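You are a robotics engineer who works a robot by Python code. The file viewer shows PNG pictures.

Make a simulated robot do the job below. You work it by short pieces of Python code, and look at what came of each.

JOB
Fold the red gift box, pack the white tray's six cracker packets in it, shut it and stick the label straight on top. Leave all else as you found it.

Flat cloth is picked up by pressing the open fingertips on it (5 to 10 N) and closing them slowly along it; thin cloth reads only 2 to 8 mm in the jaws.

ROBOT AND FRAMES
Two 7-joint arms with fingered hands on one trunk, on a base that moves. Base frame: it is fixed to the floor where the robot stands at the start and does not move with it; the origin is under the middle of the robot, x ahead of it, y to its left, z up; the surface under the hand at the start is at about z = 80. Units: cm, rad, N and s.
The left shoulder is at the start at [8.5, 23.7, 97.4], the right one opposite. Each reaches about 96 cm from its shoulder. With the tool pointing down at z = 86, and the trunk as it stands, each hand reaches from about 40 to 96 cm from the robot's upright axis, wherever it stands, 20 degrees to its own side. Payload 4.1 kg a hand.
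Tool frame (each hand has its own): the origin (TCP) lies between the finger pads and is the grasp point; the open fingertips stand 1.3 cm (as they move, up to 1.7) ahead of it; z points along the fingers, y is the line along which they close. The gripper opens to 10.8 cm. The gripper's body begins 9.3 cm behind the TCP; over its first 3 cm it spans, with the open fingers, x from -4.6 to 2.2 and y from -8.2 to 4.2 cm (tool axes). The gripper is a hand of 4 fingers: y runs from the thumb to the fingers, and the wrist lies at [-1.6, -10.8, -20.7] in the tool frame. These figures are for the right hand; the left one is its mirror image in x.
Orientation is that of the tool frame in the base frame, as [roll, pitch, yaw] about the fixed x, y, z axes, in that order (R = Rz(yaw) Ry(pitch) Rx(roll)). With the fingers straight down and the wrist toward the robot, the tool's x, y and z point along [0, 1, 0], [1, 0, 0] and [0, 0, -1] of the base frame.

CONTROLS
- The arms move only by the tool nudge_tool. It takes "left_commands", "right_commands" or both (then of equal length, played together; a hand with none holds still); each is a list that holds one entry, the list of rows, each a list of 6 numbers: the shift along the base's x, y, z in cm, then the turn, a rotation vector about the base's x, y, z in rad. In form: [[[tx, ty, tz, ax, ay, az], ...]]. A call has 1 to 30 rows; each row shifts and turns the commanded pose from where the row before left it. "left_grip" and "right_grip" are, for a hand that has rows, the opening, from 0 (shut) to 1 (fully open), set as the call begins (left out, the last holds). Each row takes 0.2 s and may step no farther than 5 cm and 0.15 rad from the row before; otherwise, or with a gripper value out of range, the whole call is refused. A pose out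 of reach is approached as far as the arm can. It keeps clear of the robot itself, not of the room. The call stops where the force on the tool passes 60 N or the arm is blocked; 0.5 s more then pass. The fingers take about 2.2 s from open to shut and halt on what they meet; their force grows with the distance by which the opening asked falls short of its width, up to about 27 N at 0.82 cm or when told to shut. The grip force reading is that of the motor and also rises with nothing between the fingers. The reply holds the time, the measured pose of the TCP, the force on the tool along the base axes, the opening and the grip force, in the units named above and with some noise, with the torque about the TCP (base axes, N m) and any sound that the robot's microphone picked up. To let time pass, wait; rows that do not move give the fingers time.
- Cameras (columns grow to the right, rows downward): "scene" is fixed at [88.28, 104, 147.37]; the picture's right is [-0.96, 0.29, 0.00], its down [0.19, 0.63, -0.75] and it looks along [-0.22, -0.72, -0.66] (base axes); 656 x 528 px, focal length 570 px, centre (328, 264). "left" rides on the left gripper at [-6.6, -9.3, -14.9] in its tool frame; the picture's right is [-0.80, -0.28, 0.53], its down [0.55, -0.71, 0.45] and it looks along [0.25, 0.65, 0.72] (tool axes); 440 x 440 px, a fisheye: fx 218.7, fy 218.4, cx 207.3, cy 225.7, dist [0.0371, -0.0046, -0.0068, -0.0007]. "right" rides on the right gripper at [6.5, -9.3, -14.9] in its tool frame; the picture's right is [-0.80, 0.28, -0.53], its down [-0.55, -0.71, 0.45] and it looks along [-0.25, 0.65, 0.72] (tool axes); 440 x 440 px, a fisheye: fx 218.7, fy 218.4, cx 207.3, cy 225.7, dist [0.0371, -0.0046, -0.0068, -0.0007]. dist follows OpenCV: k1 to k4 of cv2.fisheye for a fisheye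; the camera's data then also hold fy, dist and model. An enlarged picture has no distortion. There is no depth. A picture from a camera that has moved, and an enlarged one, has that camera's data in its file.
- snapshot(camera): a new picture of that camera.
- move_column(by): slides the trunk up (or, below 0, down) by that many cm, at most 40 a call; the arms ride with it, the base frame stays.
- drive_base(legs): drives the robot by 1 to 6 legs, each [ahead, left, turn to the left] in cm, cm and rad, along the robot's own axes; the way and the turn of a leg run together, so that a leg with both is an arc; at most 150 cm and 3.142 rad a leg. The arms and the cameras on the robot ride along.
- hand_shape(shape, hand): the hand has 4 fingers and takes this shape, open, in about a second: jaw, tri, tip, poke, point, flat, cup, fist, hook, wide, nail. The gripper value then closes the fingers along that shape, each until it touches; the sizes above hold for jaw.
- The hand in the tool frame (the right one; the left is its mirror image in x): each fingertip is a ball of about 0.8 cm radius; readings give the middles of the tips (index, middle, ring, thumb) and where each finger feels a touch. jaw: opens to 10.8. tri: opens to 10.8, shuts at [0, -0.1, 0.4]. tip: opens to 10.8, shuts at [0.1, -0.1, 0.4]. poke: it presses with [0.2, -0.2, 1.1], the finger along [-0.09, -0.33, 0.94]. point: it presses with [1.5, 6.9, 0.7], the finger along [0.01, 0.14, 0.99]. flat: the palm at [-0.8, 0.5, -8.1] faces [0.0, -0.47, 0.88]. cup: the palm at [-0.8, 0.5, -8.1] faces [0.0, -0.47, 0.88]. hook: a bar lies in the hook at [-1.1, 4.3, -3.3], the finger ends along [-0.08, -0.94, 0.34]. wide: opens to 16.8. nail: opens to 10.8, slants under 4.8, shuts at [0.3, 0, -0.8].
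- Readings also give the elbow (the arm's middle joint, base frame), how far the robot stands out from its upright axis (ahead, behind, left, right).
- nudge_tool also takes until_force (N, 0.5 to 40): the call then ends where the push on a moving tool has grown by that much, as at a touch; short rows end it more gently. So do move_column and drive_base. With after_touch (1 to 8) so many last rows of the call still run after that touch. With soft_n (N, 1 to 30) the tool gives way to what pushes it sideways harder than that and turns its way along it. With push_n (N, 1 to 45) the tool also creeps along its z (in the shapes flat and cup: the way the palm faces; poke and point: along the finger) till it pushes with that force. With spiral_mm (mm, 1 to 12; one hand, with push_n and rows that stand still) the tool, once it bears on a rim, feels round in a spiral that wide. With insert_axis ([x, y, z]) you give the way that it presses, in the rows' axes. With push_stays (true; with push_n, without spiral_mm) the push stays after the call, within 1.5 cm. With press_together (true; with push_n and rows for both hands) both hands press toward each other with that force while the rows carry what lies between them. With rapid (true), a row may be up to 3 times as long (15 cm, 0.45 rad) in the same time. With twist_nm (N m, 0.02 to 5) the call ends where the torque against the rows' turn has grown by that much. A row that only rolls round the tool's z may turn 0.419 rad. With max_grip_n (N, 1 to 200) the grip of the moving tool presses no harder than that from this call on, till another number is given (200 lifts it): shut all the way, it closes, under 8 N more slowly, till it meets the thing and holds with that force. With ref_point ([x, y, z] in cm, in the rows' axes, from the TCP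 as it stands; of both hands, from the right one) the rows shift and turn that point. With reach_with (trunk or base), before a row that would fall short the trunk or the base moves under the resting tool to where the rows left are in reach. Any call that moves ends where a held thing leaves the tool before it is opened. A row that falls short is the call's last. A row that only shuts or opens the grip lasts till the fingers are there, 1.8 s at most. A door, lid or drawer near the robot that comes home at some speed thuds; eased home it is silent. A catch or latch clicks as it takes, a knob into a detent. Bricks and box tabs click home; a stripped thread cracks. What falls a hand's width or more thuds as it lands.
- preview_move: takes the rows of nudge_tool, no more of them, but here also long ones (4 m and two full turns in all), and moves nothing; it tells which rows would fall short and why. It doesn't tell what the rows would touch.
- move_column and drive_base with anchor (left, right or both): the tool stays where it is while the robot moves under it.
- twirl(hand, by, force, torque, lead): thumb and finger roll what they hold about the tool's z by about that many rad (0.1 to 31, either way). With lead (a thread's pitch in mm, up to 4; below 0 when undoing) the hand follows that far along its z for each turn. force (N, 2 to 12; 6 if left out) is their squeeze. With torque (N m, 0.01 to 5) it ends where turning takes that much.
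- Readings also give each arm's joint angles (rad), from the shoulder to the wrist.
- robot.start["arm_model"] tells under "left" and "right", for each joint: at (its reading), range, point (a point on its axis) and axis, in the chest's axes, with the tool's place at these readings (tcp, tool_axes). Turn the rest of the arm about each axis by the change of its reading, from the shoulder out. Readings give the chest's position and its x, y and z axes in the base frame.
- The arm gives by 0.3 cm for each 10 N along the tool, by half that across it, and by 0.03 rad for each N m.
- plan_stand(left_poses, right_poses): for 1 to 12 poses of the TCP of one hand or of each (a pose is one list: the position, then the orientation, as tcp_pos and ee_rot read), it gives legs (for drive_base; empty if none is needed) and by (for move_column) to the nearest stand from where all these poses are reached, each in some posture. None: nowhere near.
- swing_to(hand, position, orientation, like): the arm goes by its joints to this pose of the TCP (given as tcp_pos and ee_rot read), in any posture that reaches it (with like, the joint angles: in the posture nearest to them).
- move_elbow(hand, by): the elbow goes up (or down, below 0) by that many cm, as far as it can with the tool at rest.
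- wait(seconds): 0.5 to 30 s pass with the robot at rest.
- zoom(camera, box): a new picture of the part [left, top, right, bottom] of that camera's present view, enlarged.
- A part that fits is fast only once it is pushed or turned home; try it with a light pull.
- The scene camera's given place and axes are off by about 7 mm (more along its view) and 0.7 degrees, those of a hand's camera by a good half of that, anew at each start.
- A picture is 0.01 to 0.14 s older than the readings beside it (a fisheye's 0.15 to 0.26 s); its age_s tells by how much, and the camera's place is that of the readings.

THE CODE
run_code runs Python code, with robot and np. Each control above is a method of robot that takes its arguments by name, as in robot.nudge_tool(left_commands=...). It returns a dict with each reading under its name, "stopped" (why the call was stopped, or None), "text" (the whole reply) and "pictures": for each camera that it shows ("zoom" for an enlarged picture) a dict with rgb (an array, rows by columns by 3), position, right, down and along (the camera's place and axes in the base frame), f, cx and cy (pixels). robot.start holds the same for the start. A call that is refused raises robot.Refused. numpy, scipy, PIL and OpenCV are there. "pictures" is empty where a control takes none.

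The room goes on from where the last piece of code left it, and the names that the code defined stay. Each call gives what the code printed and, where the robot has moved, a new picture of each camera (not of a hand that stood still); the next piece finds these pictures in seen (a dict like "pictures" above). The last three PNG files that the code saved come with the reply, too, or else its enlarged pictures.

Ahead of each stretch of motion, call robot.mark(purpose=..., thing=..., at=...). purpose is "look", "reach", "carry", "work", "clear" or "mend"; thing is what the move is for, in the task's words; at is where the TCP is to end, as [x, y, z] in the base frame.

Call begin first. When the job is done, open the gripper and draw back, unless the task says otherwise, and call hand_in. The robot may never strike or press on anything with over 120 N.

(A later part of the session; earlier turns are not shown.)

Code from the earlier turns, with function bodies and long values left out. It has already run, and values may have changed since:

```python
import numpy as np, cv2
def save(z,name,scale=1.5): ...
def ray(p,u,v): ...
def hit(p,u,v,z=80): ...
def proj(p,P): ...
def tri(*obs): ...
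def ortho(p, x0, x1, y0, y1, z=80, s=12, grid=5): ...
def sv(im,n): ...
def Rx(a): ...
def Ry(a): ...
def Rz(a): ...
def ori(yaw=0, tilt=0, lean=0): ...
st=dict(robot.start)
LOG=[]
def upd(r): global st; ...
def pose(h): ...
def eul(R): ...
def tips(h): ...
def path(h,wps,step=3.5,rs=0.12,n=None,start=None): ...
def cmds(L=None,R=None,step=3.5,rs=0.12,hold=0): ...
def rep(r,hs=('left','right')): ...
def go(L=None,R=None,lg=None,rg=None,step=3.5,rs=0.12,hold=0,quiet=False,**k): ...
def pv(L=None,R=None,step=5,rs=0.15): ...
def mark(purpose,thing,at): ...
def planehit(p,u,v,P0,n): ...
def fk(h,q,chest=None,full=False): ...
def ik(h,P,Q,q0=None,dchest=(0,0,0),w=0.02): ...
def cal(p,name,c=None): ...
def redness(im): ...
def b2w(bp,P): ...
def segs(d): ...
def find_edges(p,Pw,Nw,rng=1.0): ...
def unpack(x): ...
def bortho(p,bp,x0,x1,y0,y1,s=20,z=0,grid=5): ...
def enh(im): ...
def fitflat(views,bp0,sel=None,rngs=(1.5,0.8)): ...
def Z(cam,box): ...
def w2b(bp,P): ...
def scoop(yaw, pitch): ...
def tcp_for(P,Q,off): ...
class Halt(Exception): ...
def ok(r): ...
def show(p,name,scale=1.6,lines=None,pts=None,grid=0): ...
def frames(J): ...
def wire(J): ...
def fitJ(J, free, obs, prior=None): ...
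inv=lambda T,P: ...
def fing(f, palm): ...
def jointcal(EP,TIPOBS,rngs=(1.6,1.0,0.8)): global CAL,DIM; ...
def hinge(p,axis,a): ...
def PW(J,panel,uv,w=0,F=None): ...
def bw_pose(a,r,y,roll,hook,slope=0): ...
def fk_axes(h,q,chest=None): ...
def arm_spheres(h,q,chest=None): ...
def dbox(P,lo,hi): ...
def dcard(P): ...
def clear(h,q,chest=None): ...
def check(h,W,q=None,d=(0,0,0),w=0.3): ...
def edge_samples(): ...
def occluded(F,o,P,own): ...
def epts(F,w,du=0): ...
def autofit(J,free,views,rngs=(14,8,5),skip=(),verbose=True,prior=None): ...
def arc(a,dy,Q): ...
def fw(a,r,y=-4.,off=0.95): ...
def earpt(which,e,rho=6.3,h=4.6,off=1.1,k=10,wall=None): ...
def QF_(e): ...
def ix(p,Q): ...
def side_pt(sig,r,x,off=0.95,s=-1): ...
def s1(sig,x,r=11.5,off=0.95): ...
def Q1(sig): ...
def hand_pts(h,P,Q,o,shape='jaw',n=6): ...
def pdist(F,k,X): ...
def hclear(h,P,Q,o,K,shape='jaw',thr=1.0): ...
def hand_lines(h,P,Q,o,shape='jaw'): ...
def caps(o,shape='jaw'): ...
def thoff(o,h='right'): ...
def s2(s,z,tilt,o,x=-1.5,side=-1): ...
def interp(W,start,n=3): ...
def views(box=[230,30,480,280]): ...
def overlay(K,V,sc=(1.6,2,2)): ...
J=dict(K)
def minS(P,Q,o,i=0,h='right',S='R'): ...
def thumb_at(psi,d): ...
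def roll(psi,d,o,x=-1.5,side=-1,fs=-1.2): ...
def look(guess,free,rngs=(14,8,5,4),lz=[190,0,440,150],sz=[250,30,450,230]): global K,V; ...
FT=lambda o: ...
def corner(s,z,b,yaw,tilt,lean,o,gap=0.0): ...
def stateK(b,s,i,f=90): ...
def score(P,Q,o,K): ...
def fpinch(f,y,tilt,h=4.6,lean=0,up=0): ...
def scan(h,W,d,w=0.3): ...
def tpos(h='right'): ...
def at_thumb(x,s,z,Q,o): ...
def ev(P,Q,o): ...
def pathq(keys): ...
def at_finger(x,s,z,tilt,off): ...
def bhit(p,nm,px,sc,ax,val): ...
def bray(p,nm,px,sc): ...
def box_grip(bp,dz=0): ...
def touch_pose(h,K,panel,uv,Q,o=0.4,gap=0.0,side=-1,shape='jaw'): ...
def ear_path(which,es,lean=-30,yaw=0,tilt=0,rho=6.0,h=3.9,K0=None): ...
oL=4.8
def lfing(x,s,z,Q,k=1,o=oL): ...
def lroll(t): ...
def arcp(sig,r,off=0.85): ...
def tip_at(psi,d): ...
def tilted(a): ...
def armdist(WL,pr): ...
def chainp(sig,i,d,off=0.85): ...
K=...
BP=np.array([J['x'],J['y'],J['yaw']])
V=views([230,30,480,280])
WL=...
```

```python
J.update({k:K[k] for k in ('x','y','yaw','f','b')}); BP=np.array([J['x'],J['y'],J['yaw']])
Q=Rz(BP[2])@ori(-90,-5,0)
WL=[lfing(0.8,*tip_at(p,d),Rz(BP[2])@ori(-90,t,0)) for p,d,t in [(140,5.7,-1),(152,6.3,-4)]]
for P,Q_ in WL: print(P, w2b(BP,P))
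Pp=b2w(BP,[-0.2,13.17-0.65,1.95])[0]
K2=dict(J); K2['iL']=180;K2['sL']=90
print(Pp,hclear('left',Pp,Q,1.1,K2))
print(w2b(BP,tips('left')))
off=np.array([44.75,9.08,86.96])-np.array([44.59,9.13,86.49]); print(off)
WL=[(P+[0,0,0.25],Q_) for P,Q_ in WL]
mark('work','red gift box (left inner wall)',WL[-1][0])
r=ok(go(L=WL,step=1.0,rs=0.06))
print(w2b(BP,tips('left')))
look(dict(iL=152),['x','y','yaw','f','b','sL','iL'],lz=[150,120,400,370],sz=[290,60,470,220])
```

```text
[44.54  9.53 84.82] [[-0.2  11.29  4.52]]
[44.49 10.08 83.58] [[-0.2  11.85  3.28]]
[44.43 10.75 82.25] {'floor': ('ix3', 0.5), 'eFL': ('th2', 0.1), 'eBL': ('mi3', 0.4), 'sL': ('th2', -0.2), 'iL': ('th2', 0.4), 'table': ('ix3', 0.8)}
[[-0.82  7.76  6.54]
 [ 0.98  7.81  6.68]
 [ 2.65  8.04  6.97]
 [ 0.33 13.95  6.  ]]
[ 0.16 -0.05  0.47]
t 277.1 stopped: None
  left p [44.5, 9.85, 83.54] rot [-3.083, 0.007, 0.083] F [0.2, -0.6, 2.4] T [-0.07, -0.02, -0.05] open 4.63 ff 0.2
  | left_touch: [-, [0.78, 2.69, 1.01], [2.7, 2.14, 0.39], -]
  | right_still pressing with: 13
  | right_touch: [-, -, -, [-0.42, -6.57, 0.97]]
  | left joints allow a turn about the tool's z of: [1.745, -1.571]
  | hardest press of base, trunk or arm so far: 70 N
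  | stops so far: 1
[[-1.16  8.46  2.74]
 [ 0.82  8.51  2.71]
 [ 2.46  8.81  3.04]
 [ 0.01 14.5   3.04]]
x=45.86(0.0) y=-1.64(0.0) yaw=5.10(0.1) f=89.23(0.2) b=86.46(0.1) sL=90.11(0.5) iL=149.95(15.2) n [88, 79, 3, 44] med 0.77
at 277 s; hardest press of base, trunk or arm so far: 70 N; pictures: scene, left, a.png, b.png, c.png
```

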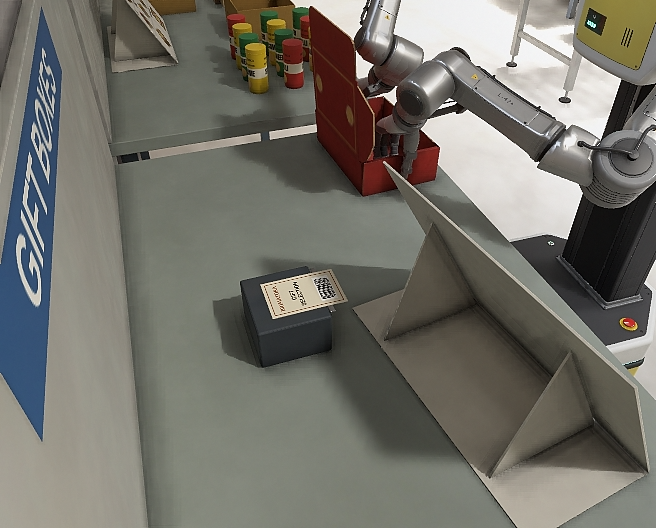

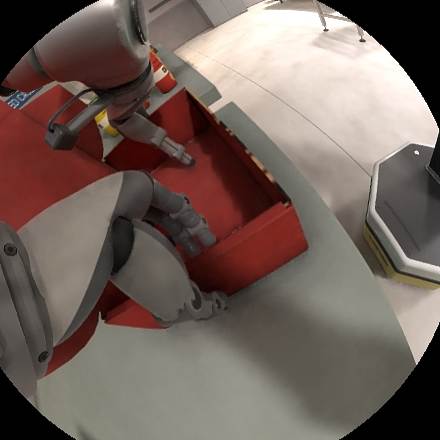

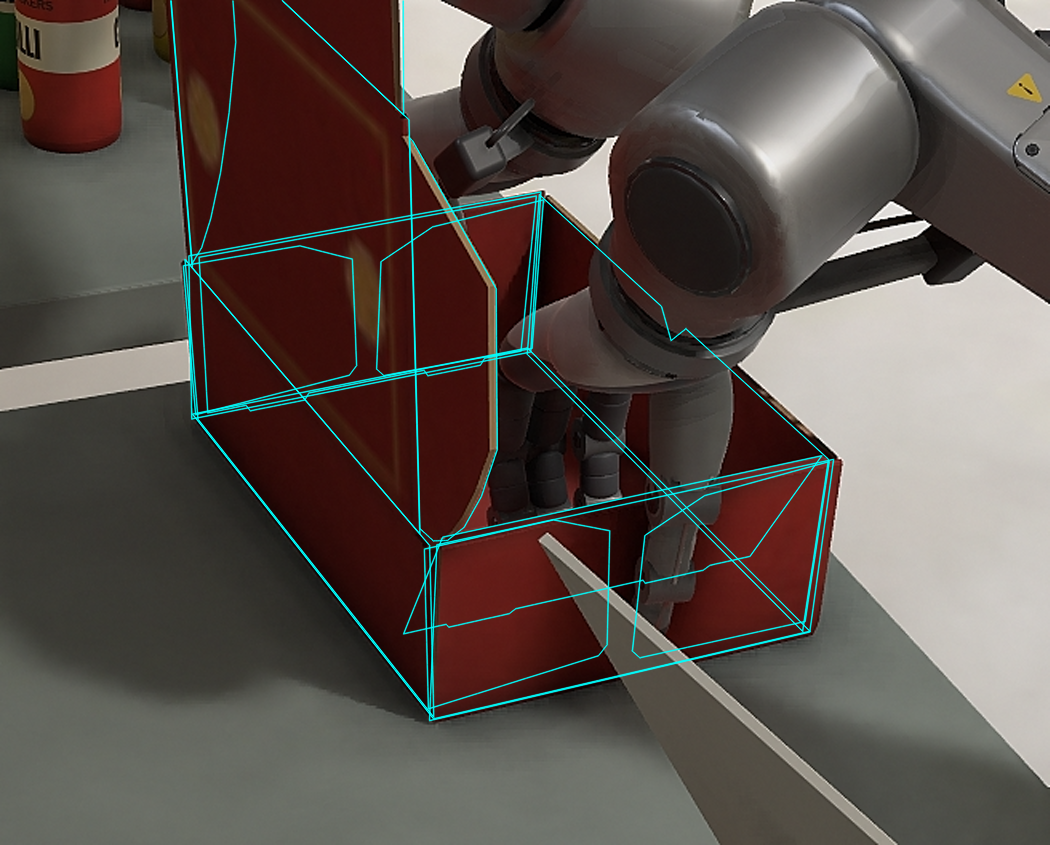

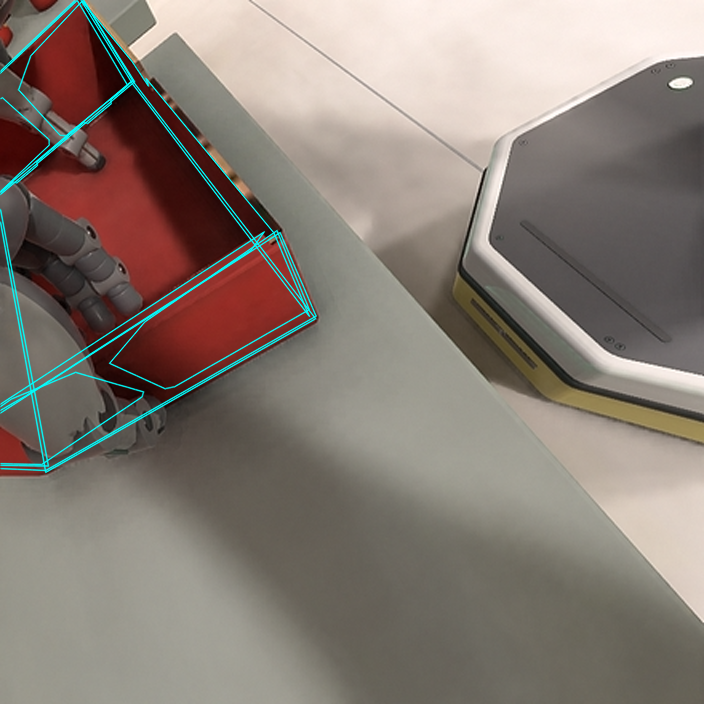

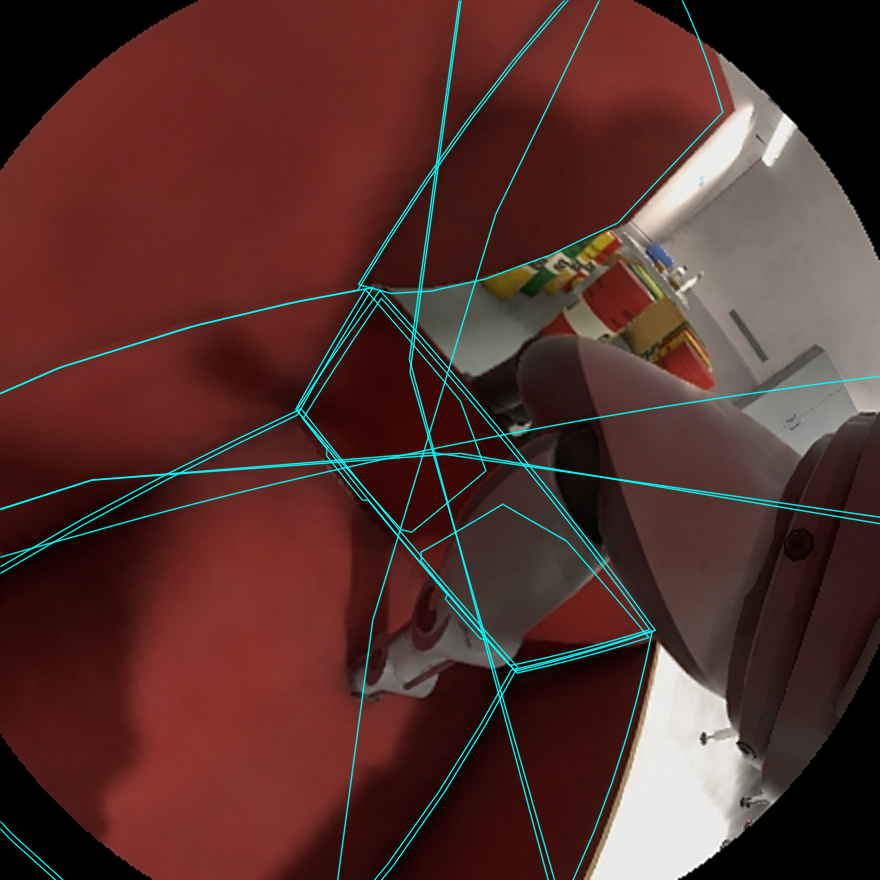

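```python
Pp=b2w(BP,[-0.2,13.17-0.65,1.95])[0]
mark('work','red gift box (left inner wall)',Pp)
P1=b2w(BP,[-0.2,13.17-1.15,2.05])[0]
r=ok(go(L=[(P1,Q)],lg=3.4/10.8,step=0.5,rs=0.06))
print(w2b(BP,tips('left')))
r=go(L=[(Pp+[0,0,0.05],Q)],lg=0.0,step=0.3,hold=7)
print(w2b(BP,tips('left')))
```

```text
t 278.2 stopped: None
  left p [44.26, 10.25, 82.28] rot [-3.048, -0.001, 0.092] F [-0.2, -0.6, 2.1] T [-0.02, 0.05, 0.01] open 4.06 ff 6.8
  | left_touch: [[-0.93, 2.33, 0.73], [0.98, 2.3, 0.69], -, [0.03, -1.44, 0.12]]
  | right_still pressing with: 13
  | right_touch: [-, -, -, [-0.35, -6.42, 1.03]]
  | left joints allow a turn about the tool's z of: [1.745, -1.571]
  | hardest press of base, trunk or arm so far: 70 N
  | stops so far: 1
[[-1.36  9.3   1.28]
 [ 0.6   9.16  1.26]
 [ 2.3   9.02  1.64]
 [-0.33 14.17  2.  ]]
t 280.5 stopped: None
  left p [44.48, 11.05, 82.23] rot [-3.048, 0.0, 0.092] F [-0.7, 6.2, 0.2] T [0.04, 0.03, 0.04] open 2.13 ff 24.4
  | left_mean force: [-1.56, -0.47, 0.47]
  | left_touch: [[-0.87, 1.04, 0.41], [0.94, 0.98, 0.39], -, [-0.05, -0.71, 0.11]]
  | right_mean force: [0.36, -0.35, 12.97]
  | right_still pressing with: 13
  | right_touch: [-, -, -, [-0.38, -6.39, 1.03]]
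  | left joints allow a turn about the tool's z of: [1.745, -1.571]
  | hardest press of base, trunk or arm so far: 70 N
  | stops so far: 1
[[-1.04 11.42  1.52]
 [ 0.86 11.28  1.51]
 [ 2.61 10.94  1.89]
 [-0.25 14.04  1.91]]
at 281 s; hardest press of base, trunk or arm so far: 70 N; pictures: scene, left
```

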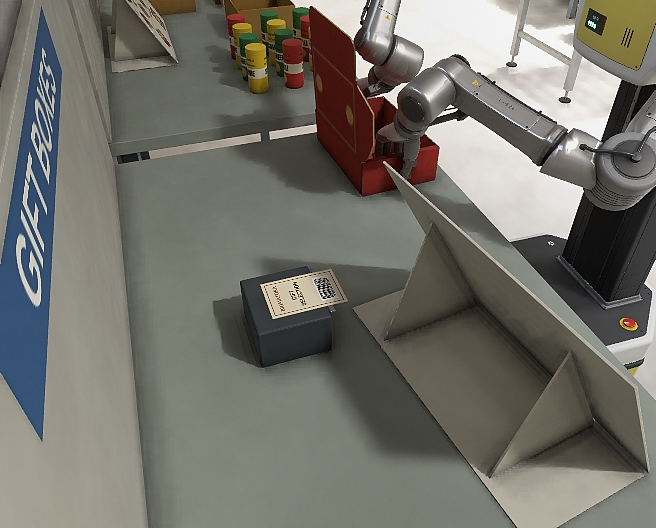

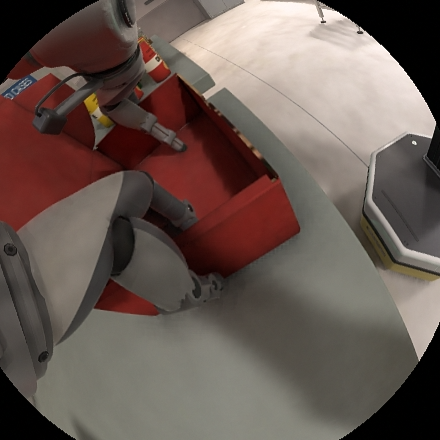

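```python
look(dict(iL=178),['x','y','yaw','f','b','sL'],lz=[150,120,350,320],sz=[320,90,460,210])
print(st['left_fingertips'])
```

```text
x=45.82(0.0) y=-1.84(0.0) yaw=5.05(0.1) f=89.27(0.3) b=86.20(0.1) sL=90.03(0.4) n [50, 77, 3, 17] med 0.62
[[-0.92, 1.42, 0.28], [0.98, 1.57, 0.27], [2.73, 1.88, -0.14], [-0.12, -1.22, 0.13]]
at 281 s; hardest press of base, trunk or arm so far: 70 N; pictures: a.png, b.png, c.png
```

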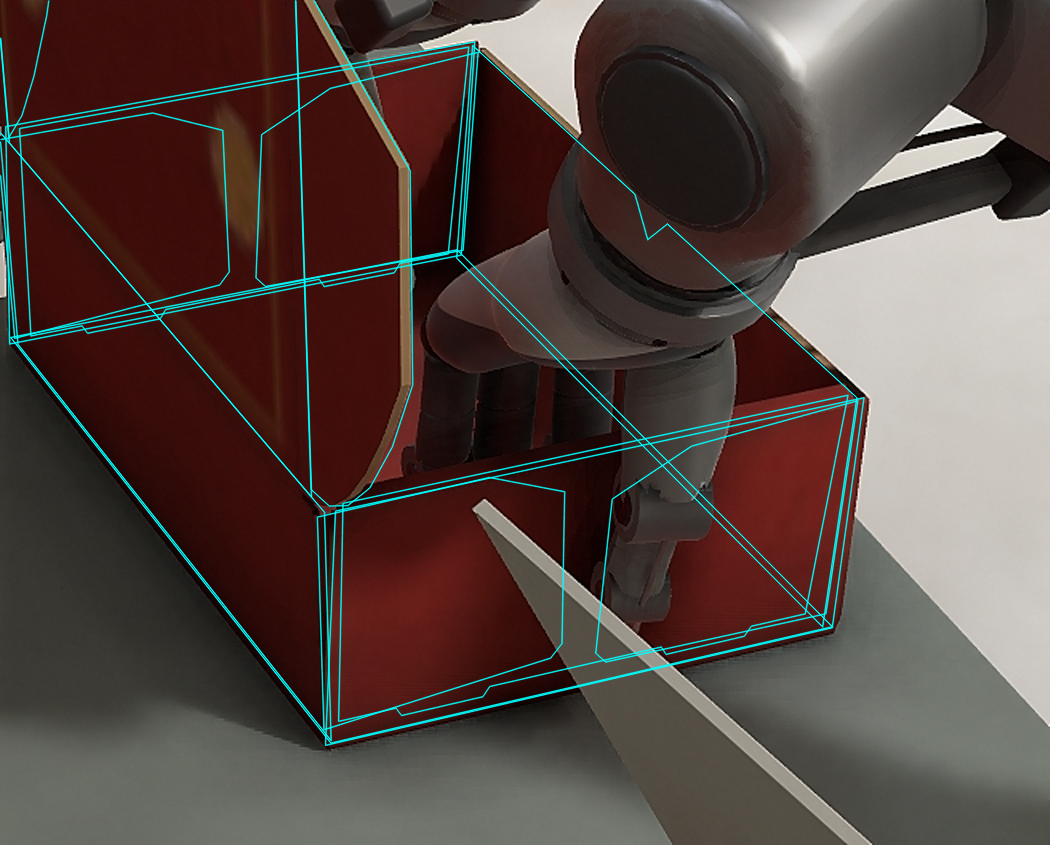

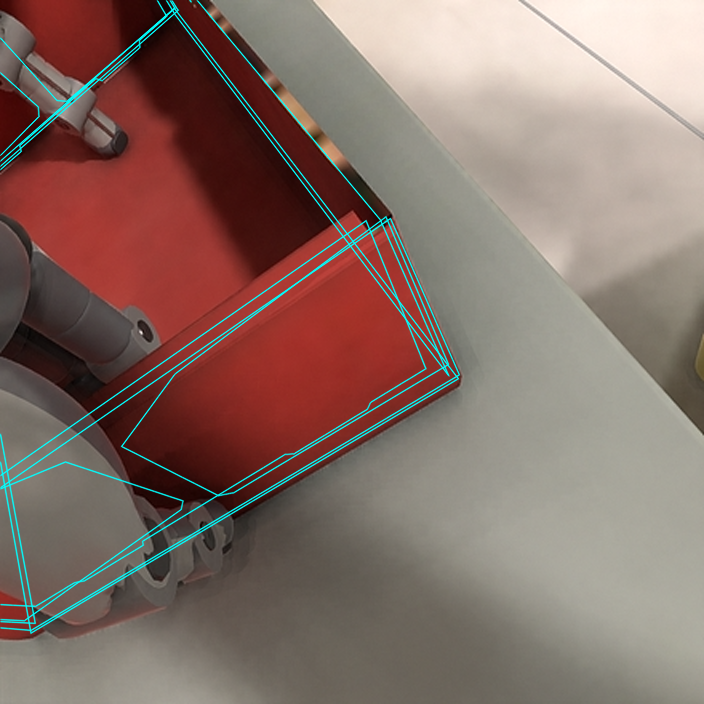

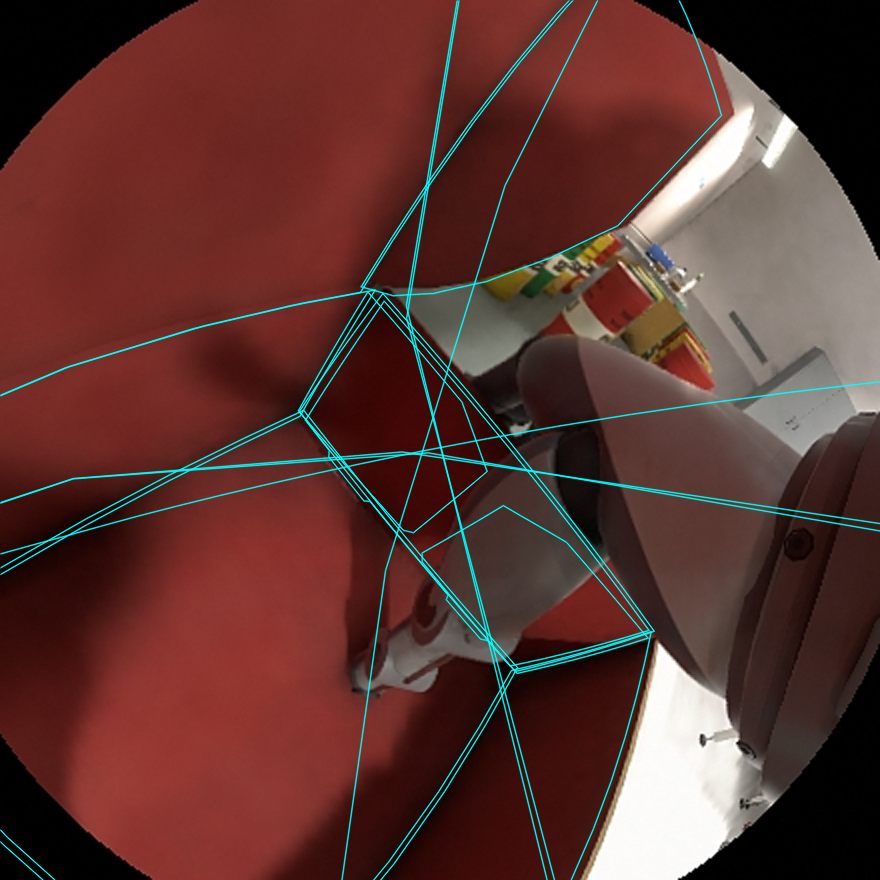

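```python
mark('work','red gift box (left tabs)',pose('left')[0]+[0,0.08,-0.4])
r=upd(robot.nudge_tool(left_commands=[[[0,0.08,0,0,0,0]]+[[0.]*6]*7],push_n=20,insert_axis=[0,0,-1])); rep(r,['left']); print(w2b(BP,tips('left')))
```

```text
t 282.9 stopped: None
  left p [44.72, 11.01, 82.02] rot [-3.053, -0.004, 0.092] F [-4.5, 8.3, 18.6] T [-0.03, 0.04, -0.01] open 1.23 ff 26.4
  | left_mean force: [-3.06, 7.42, 17.95]
  | left_touch: [[-0.76, 0.61, 0.29], [0.9, 0.6, 0.2], [2.66, 0.7, -0.07], [-0.12, -0.36, 0.09]]
  | right_mean force: [1.84, -2.74, 13.41]
  | right_still pressing with: 13
  | right_touch: [-, -, -, [-0.42, -6.41, 0.99]]
  | left joints allow a turn about the tool's z of: [1.745, -1.745]
  | hardest press of base, trunk or arm so far: 70 N
  | stops so far: 1
[[-0.68 11.78  1.46]
 [ 1.11 11.66  1.39]
 [ 2.86 11.62  1.63]
 [ 0.01 13.66  1.76]]
at 283 s; hardest press of base, trunk or arm so far: 70 N; pictures: scene, left
```

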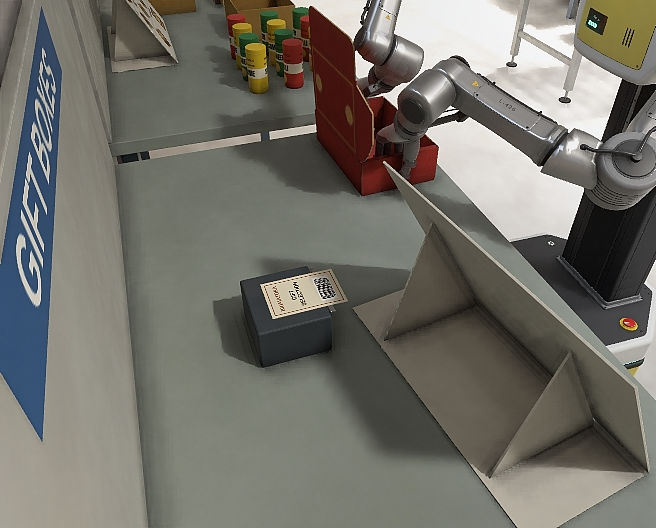

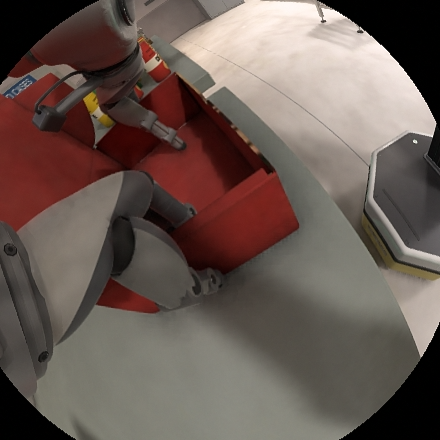

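```python
look(dict(iL=178),['x','y','yaw','f','b','sL'],lz=[180,130,320,270],sz=[345,125,445,205])
save(V[3][1],'c.png',1.6)
for r_ in LOG[-40:]:
    if 'heard' in r_['text']: print(r_['text'])
```

```text
x=45.80(0.0) y=-1.63(0.0) yaw=5.02(0.1) f=89.01(0.1) b=86.90(0.3) sL=92.49(0.5) n [13, 66, 10, 13] med 0.49
at 283 s; hardest press of base, trunk or arm so far: 70 N; pictures: a.png, b.png, c.png
```

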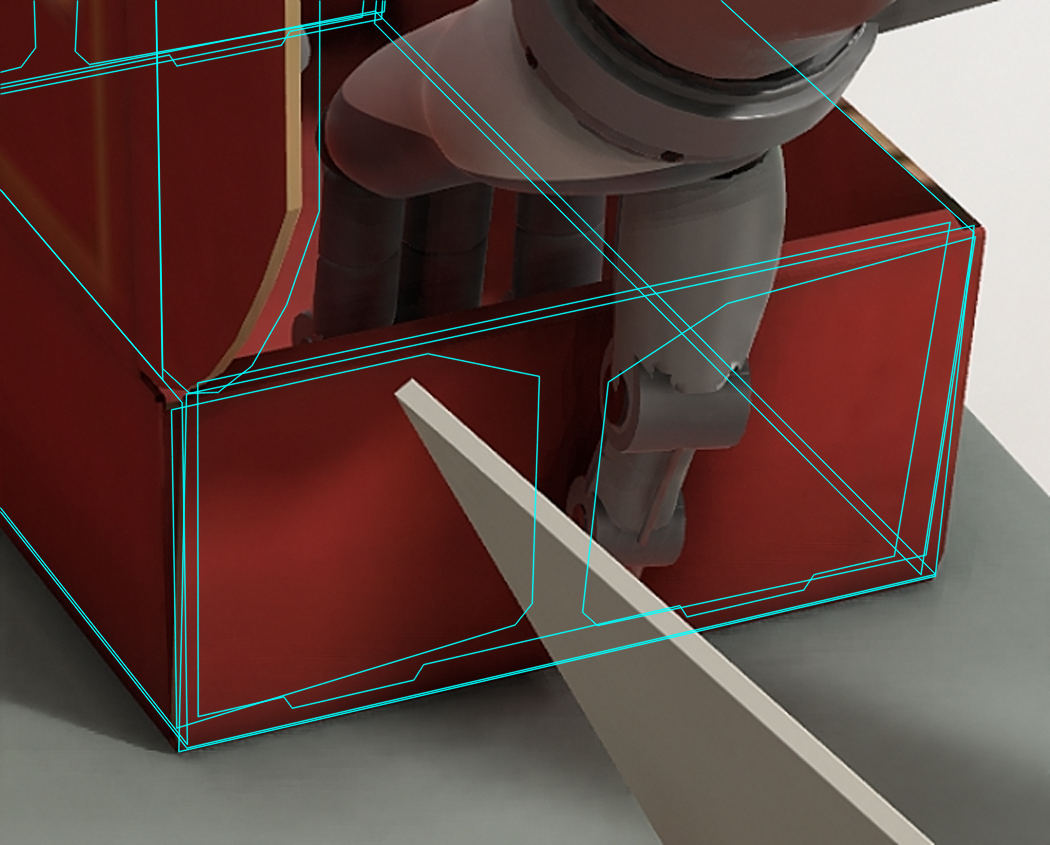

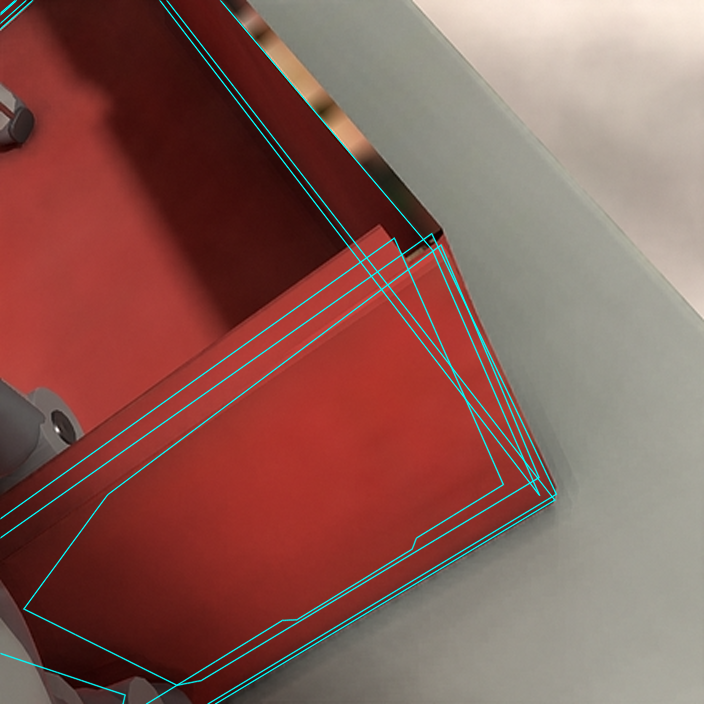

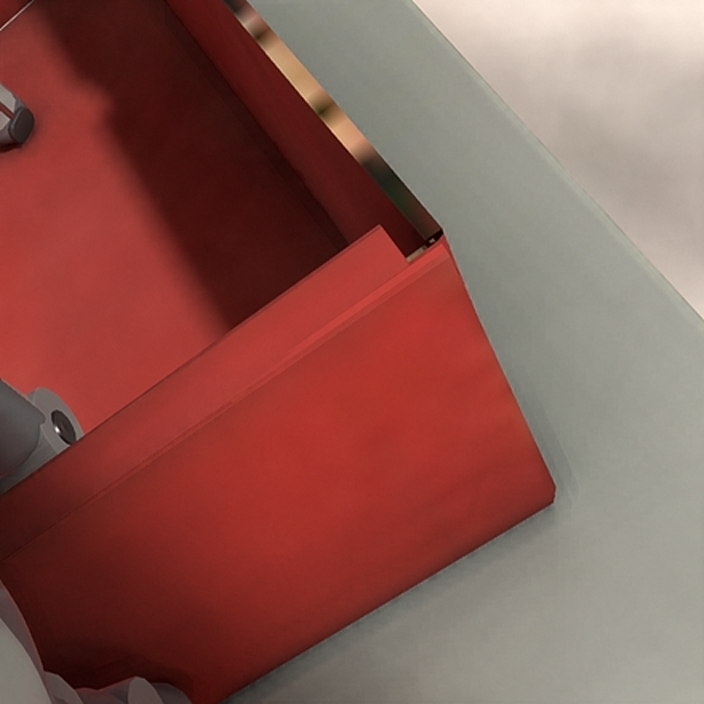

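```python
mark('work','red gift box (left tabs)',pose('left')[0]+[-0.1,0.2,-0.2])
r=upd(robot.nudge_tool(left_commands=[[[-0.06,0.1,0.15,0,0,0],[-0.06,0.1,0.1,0,0,0]]+[[0.]*6]*8],push_n=20,insert_axis=[0,0,-1])); LOG.append(r); rep(r,['left']); print(w2b(BP,tips('left')))
```

```text
t 285.4 stopped: None
  left p [44.68, 11.04, 82.01] rot [-3.054, -0.01, 0.093] F [2.2, 3.3, 19.8] T [-0.06, 0.02, -0.02] open 1.23 ff 27.1
  | left_mean force: [2.32, 4.14, 19.55]
  | left_touch: [[-0.9, 0.58, 0.26], [1.05, 0.61, 0.26], [2.64, 0.63, -0.2], [-0.08, -0.32, 0.05]]
  | right_mean force: [2.8, -3.81, 13.74]
  | right_still pressing with: 13
  | right_touch: [-, -, -, [-0.39, -6.49, 1.09]]
  | left joints allow a turn about the tool's z of: [1.745, -1.745]
  | hardest press of base, trunk or arm so far: 70 N
  | stops so far: 1
[[-0.72 11.81  1.45]
 [ 1.07 11.7   1.38]
 [ 2.82 11.65  1.64]
 [-0.03 13.7   1.75]]
at 285 s; hardest press of base, trunk or arm so far: 70 N; pictures: scene
```

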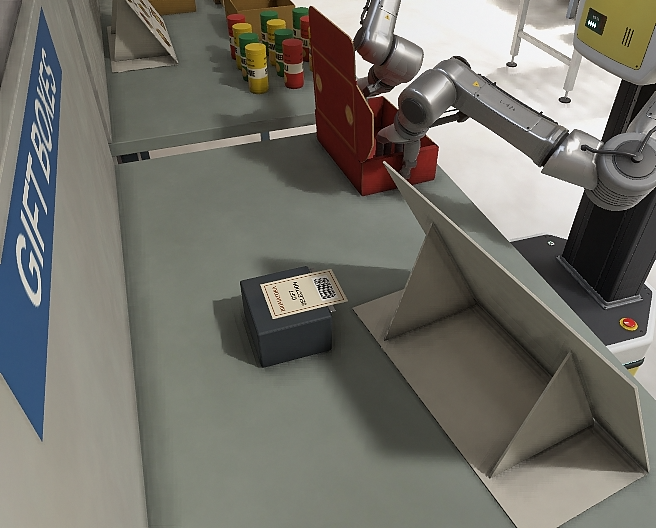

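```python
for r_ in LOG[-45:]:
    print(r_['time'], 'R',r_['right_tcp_pos'],r_['right_ft_force'],r_['right_opening'], 'heard' in r_['text'])
print(st.get('heard'))
za=Z('left',[170,60,290,180]); zb=Z('left',[200,140,310,250]); zs=Z('scene',[350,85,450,165])
save(za,'a.png',1.8); save(zb,'b.png',1.8); save(zs,'c.png',1.6)
```

```text
130.3 R [39.01, -16.65, 84.44] [0.2, 0.9, -1.2] 5.9 False
134.2 R [45.31, -7.61, 88.1] [-0.1, 0.0, 0.1] 5.94 False
138.6 R [55.71, -17.49, 85.37] [0.4, -0.3, 0.4] 5.94 False
142.5 R [49.68, -7.94, 88.2] [-0.9, -0.8, 0.5] 5.96 False
145.2 R [48.66, -18.21, 90.92] [0.1, 0.9, -1.0] 5.96 False
148.7 R [51.1, -21.66, 79.31] [-0.3, 0.0, 0.6] 4.24 False
152.2 R [51.41, -16.15, 90.09] [2.3, -1.6, -2.2] 4.34 False
154.1 R [53.54, -23.9, 90.71] [0.6, 0.4, 0.2] 4.29 False
157.6 R [46.23, -30.75, 91.41] [0.3, 0.6, -0.1] 4.29 False
163.3 R [44.8, -29.24, 84.34] [0.3, 0.4, 0.1] 2.34 False
165.0 R [45.28, -21.33, 87.53] [-0.1, -0.6, -0.1] 2.34 False
167.4 R [45.97, -13.1, 89.76] [-1.3, -0.9, 0.0] 5.41 False
169.9 R [46.08, -9.67, 90.04] [-0.8, -2.3, 2.2] 5.56 False
172.9 R [51.59, -10.71, 88.71] [0.0, -0.3, 3.0] 5.38 False
177.0 R [51.49, -10.71, 88.43] [-0.5, -0.8, 4.7] 5.47 False
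178.3 R [51.54, -10.68, 88.15] [0.0, -0.7, -0.4] 5.43 False
184.6 R [51.87, -10.59, 88.08] [-0.5, -0.3, -0.3] 5.43 False
197.6 R [60.43, -2.73, 91.05] [-0.3, 0.0, 1.2] 9.55 False
200.5 R [55.13, -1.13, 91.8] [2.6, -2.3, 1.7] 9.5 False
203.2 R [54.67, 0.18, 88.39] [-0.1, 0.8, 2.4] 8.29 False
205.5 R [54.7, -2.88, 86.32] [-0.1, 1.6, 2.6] 9.48 False
207.8 R [47.59, -3.14, 87.06] [4.2, -9.5, 4.1] 2.55 False
210.6 R [47.47, -2.91, 84.15] [-0.2, -3.9, 6.2] 2.91 False
215.8 R [47.91, -3.73, 83.96] [5.2, -4.6, -2.0] 1.3 False
218.6 R [48.03, -2.23, 82.03] [-0.3, 1.2, 0.5] 4.72 False
225.9 R [48.15, -2.86, 81.89] [0.3, -3.2, 10.0] 1.08 False
229.5 R [45.03, -14.01, 81.72] [0.0, 3.0, 8.3] 1.08 False
236.1 R [44.98, -14.07, 81.64] [-3.1, 0.7, 19.2] 1.1 False
238.1 R [44.98, -14.1, 81.64] [-2.8, 1.4, 19.4] 1.1 False
240.0 R [45.02, -14.17, 81.56] [0.2, -0.4, 18.8] 1.1 False
242.3 R [45.03, -14.17, 81.54] [-1.5, -0.9, 21.4] 1.09 False
246.2 R [45.03, -14.17, 81.53] [-0.7, -1.3, 19.9] 1.09 False
248.1 R [45.03, -14.17, 81.52] [-0.8, -1.0, 19.6] 1.09 False
249.8 R [45.03, -14.17, 81.52] [-1.2, -1.4, 19.2] 1.09 False
253.7 R [45.01, -14.72, 81.76] [0.1, 0.8, 3.9] 0.47 False
256.3 R [44.99, -15.12, 81.83] [-0.8, -0.1, 0.4] 0.33 False
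258.8 R [44.96, -15.61, 81.71] [0.5, 0.3, -0.2] 0.33 False
265.9 R [47.34, -12.97, 84.03] [0.5, 0.2, 0.3] 8.88 False
267.5 R [47.18, -13.03, 82.38] [-0.1, -0.4, 4.8] 10.08 False
273.5 R [47.08, -12.95, 81.81] [-2.3, 1.8, 13.6] 9.8 False
275.8 R [47.37, -13.05, 81.8] [-0.5, 1.3, 13.8] 9.88 False
277.1 R [47.37, -13.0, 81.76] [0.3, 0.3, 12.9] 9.87 False
278.2 R [47.38, -13.01, 81.76] [-0.2, -0.6, 14.0] 10.11 False
280.5 R [47.37, -12.97, 81.79] [-0.1, -2.3, 13.9] 10.04 False
285.4 R [47.34, -13.29, 81.83] [2.8, -3.7, 13.5] 9.92 False
click, click
at 285 s; hardest press of base, trunk or arm so far: 70 N; pictures: a.png, b.png, c.png
```

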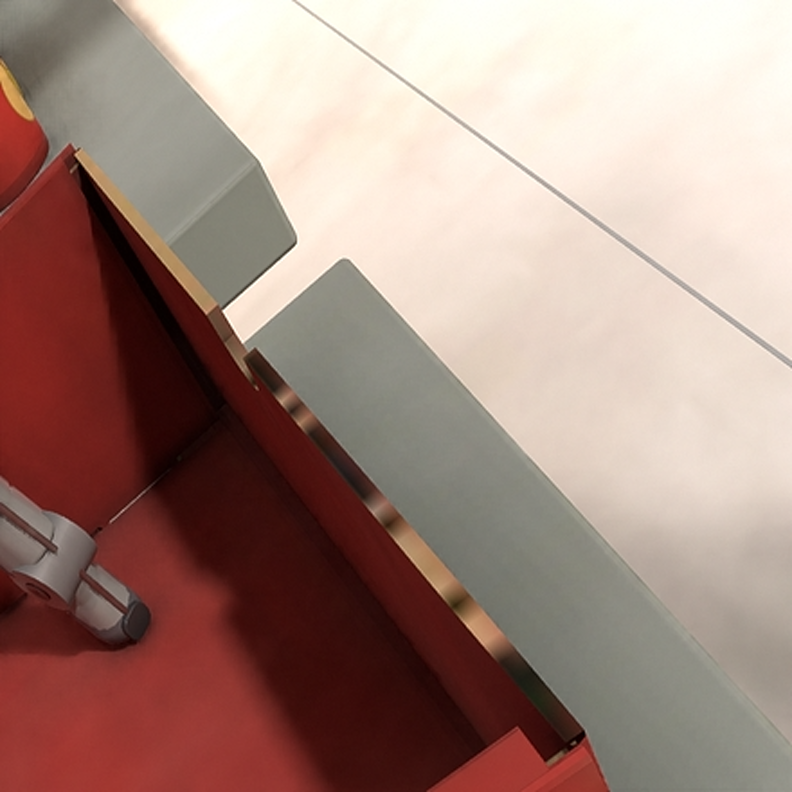

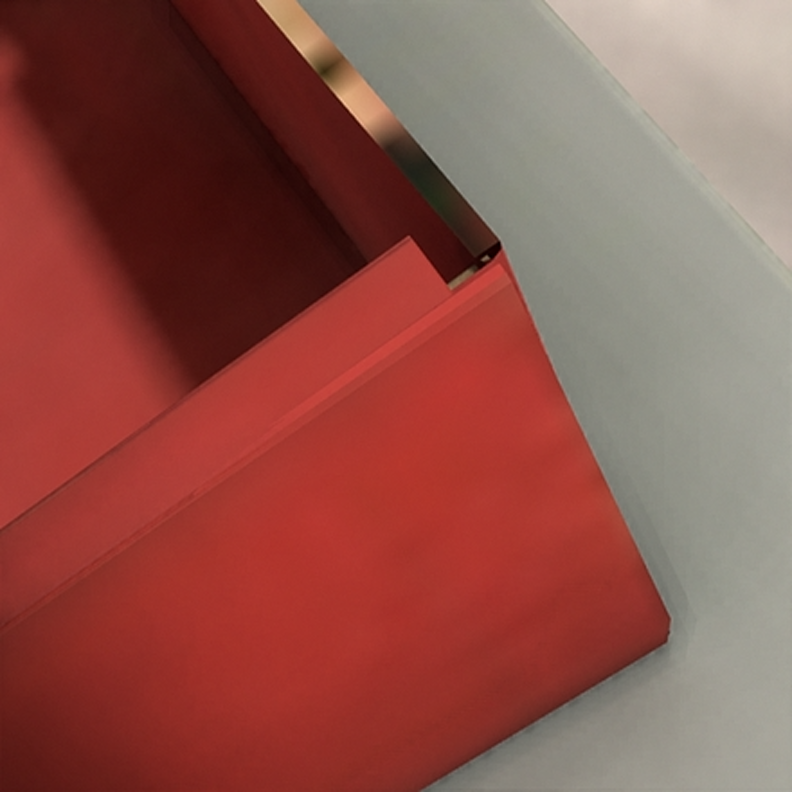

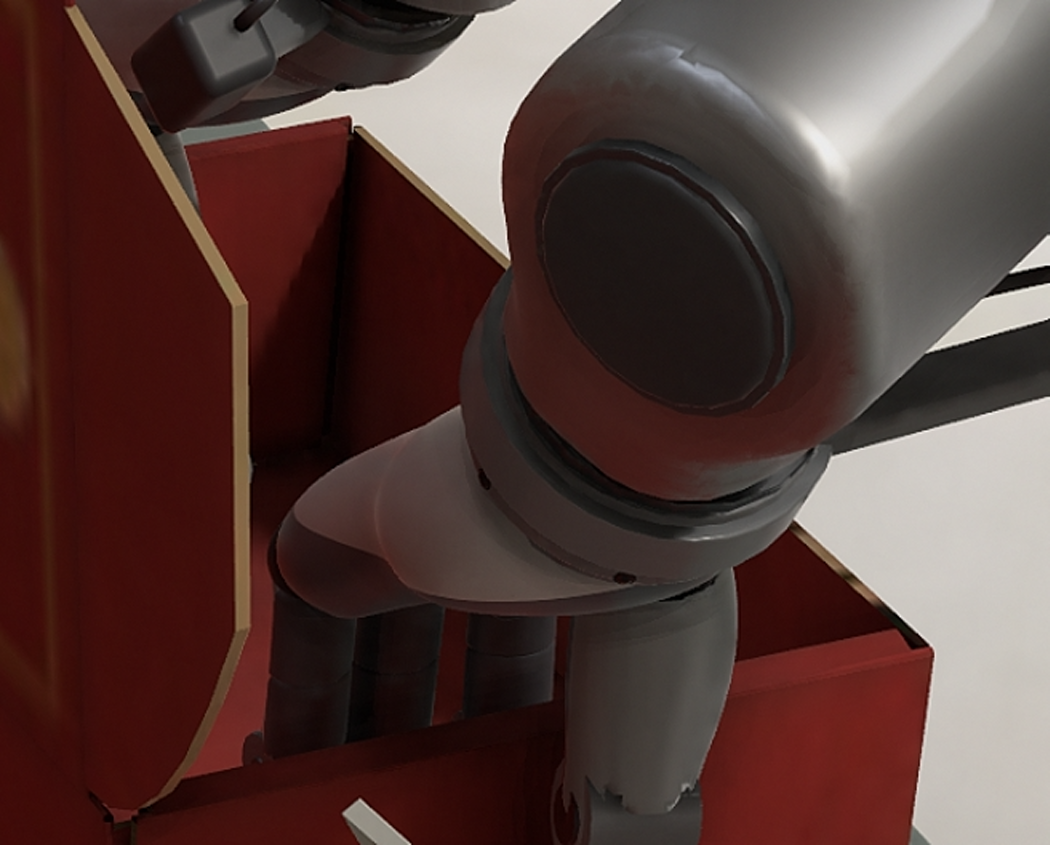

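```python
zbc=cal(zb,'left'); zac=cal(za,'left'); zsc=cal(zs,'scene')
def T2(a,b): 
    r=tri(a,b); return r
for nm,a,b in [('L inner top',(zbc,408/1.8,237/1.8),(zsc,893/1.6,630/1.6)),('L outer top',(zbc,503/1.8,265/1.8),(zsc,925/1.6,650/1.6)),('R top',(zac,72/1.8,145/1.8),(zsc,350/1.6,118/1.6)),('front wall L end',(zbc,497/1.8,241/1.8),(zsc,930/1.6,647/1.6))]:
    r=tri(a,b); P=r[0] if isinstance(r,tuple) else r
    print(nm,r,w2b(BP,P))
```

```text
L inner top (array([36.75, 10.05, 88.27]), [0.02, 0.02]) [[-7.91 12.5   7.97]]
L outer top (array([36.26, 10.61, 88.02]), [0.06, 0.06]) [[-8.35 13.1   7.72]]
R top (array([ 38.42, -15.41,  87.99]), [0.02, 0.02]) [[ -8.5  -13.01   7.69]]
front wall L end (array([36.15, 10.46, 88.05]), [0.02, 0.02]) [[-8.47 12.96  7.75]]
at 285 s; hardest press of base, trunk or arm so far: 70 N; pictures: none, as the robot has not moved
```

```python
mark('work','red gift box (left tabs)',pose('left')[0]+[0,0.1,0.2])
r=upd(robot.nudge_tool(left_commands=[[[0,0.05,0.4,0,0,0],[0,0.05,0.4,0,0,0]]+[[0.]*6]*5])); LOG.append(r); rep(r,['left']); print(w2b(BP,tips('left')))
```

```text
t 287.4 stopped: None
  left p [44.63, 11.26, 82.19] rot [-3.055, -0.001, 0.091] F [1.9, -0.1, 4.4] T [-0.1, 0.0, 0.04] open 1.14 ff 26.9
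  | left_mean force: [1.24, 0.44, 5.47]
  | left_touch: [[-0.94, 0.56, 0.31], [0.99, 0.59, 0.29], [2.69, 0.59, -0.06], [-0.16, -0.35, 0.1]]
  | right_mean force: [2.45, -4.17, 13.41]
  | right_still pressing with: 13
  | right_touch: [-, -, -, [-0.45, -6.42, 0.94]]
  | left joints allow a turn about the tool's z of: [1.745, -1.745]
  | hardest press of base, trunk or arm so far: 70 N
  | stops so far: 1
[[-0.92 12.02  1.5 ]
 [ 1.05 11.84  1.54]
 [ 2.79 11.87  1.79]
 [-0.06 13.92  1.93]]
at 287 s; hardest press of base, trunk or arm so far: 70 N; pictures: scene
```

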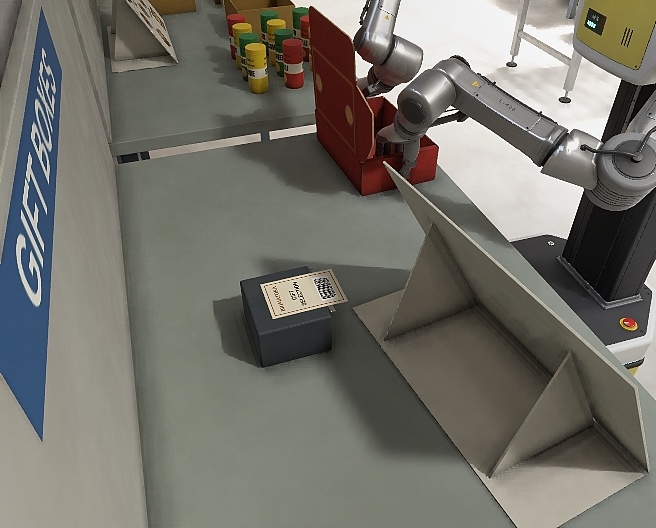

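```python
mark('work','red gift box (left tabs)',pose('left')[0]+[0,0,-0.4])
r=upd(robot.nudge_tool(left_commands=[[[0.]*6]*9],push_n=23,insert_axis=[0,0,-1])); LOG.append(r); rep(r,['left']); print(w2b(BP,tips('left')))
zb=Z('left',[200,140,310,250]); zs=Z('scene',[350,85,450,165])
save(zb,'b.png',1.8); save(zs,'c.png',1.6)
```

```text
t 289.6 stopped: None
  left p [44.61, 11.1, 81.96] rot [-3.057, -0.006, 0.091] F [-1.2, 4.0, 23.8] T [-0.06, 0.01, -0.06] open 1.19 ff 27.0
  | left_mean force: [0.4, 2.76, 20.86]
  | left_touch: [[-0.78, 0.62, 0.32], [1.0, 0.62, 0.34], [2.64, 0.62, -0.12], [-0.07, -0.31, 0.07]]
  | right_mean force: [2.02, -3.66, 13.74]
  | right_still pressing with: 13
  | right_touch: [-, -, -, [-0.36, -6.5, 1.03]]
  | left joints allow a turn about the tool's z of: [1.745, -1.745]
  | heard: click, click
  | hardest press of base, trunk or arm so far: 70 N
  | stops so far: 1
[[-0.86 11.78  1.2 ]
 [ 1.02 11.72  1.36]
 [ 2.75 11.71  1.58]
 [-0.09 13.76  1.7 ]]
at 290 s; hardest press of base, trunk or arm so far: 70 N; pictures: scene, b.png, c.png
```

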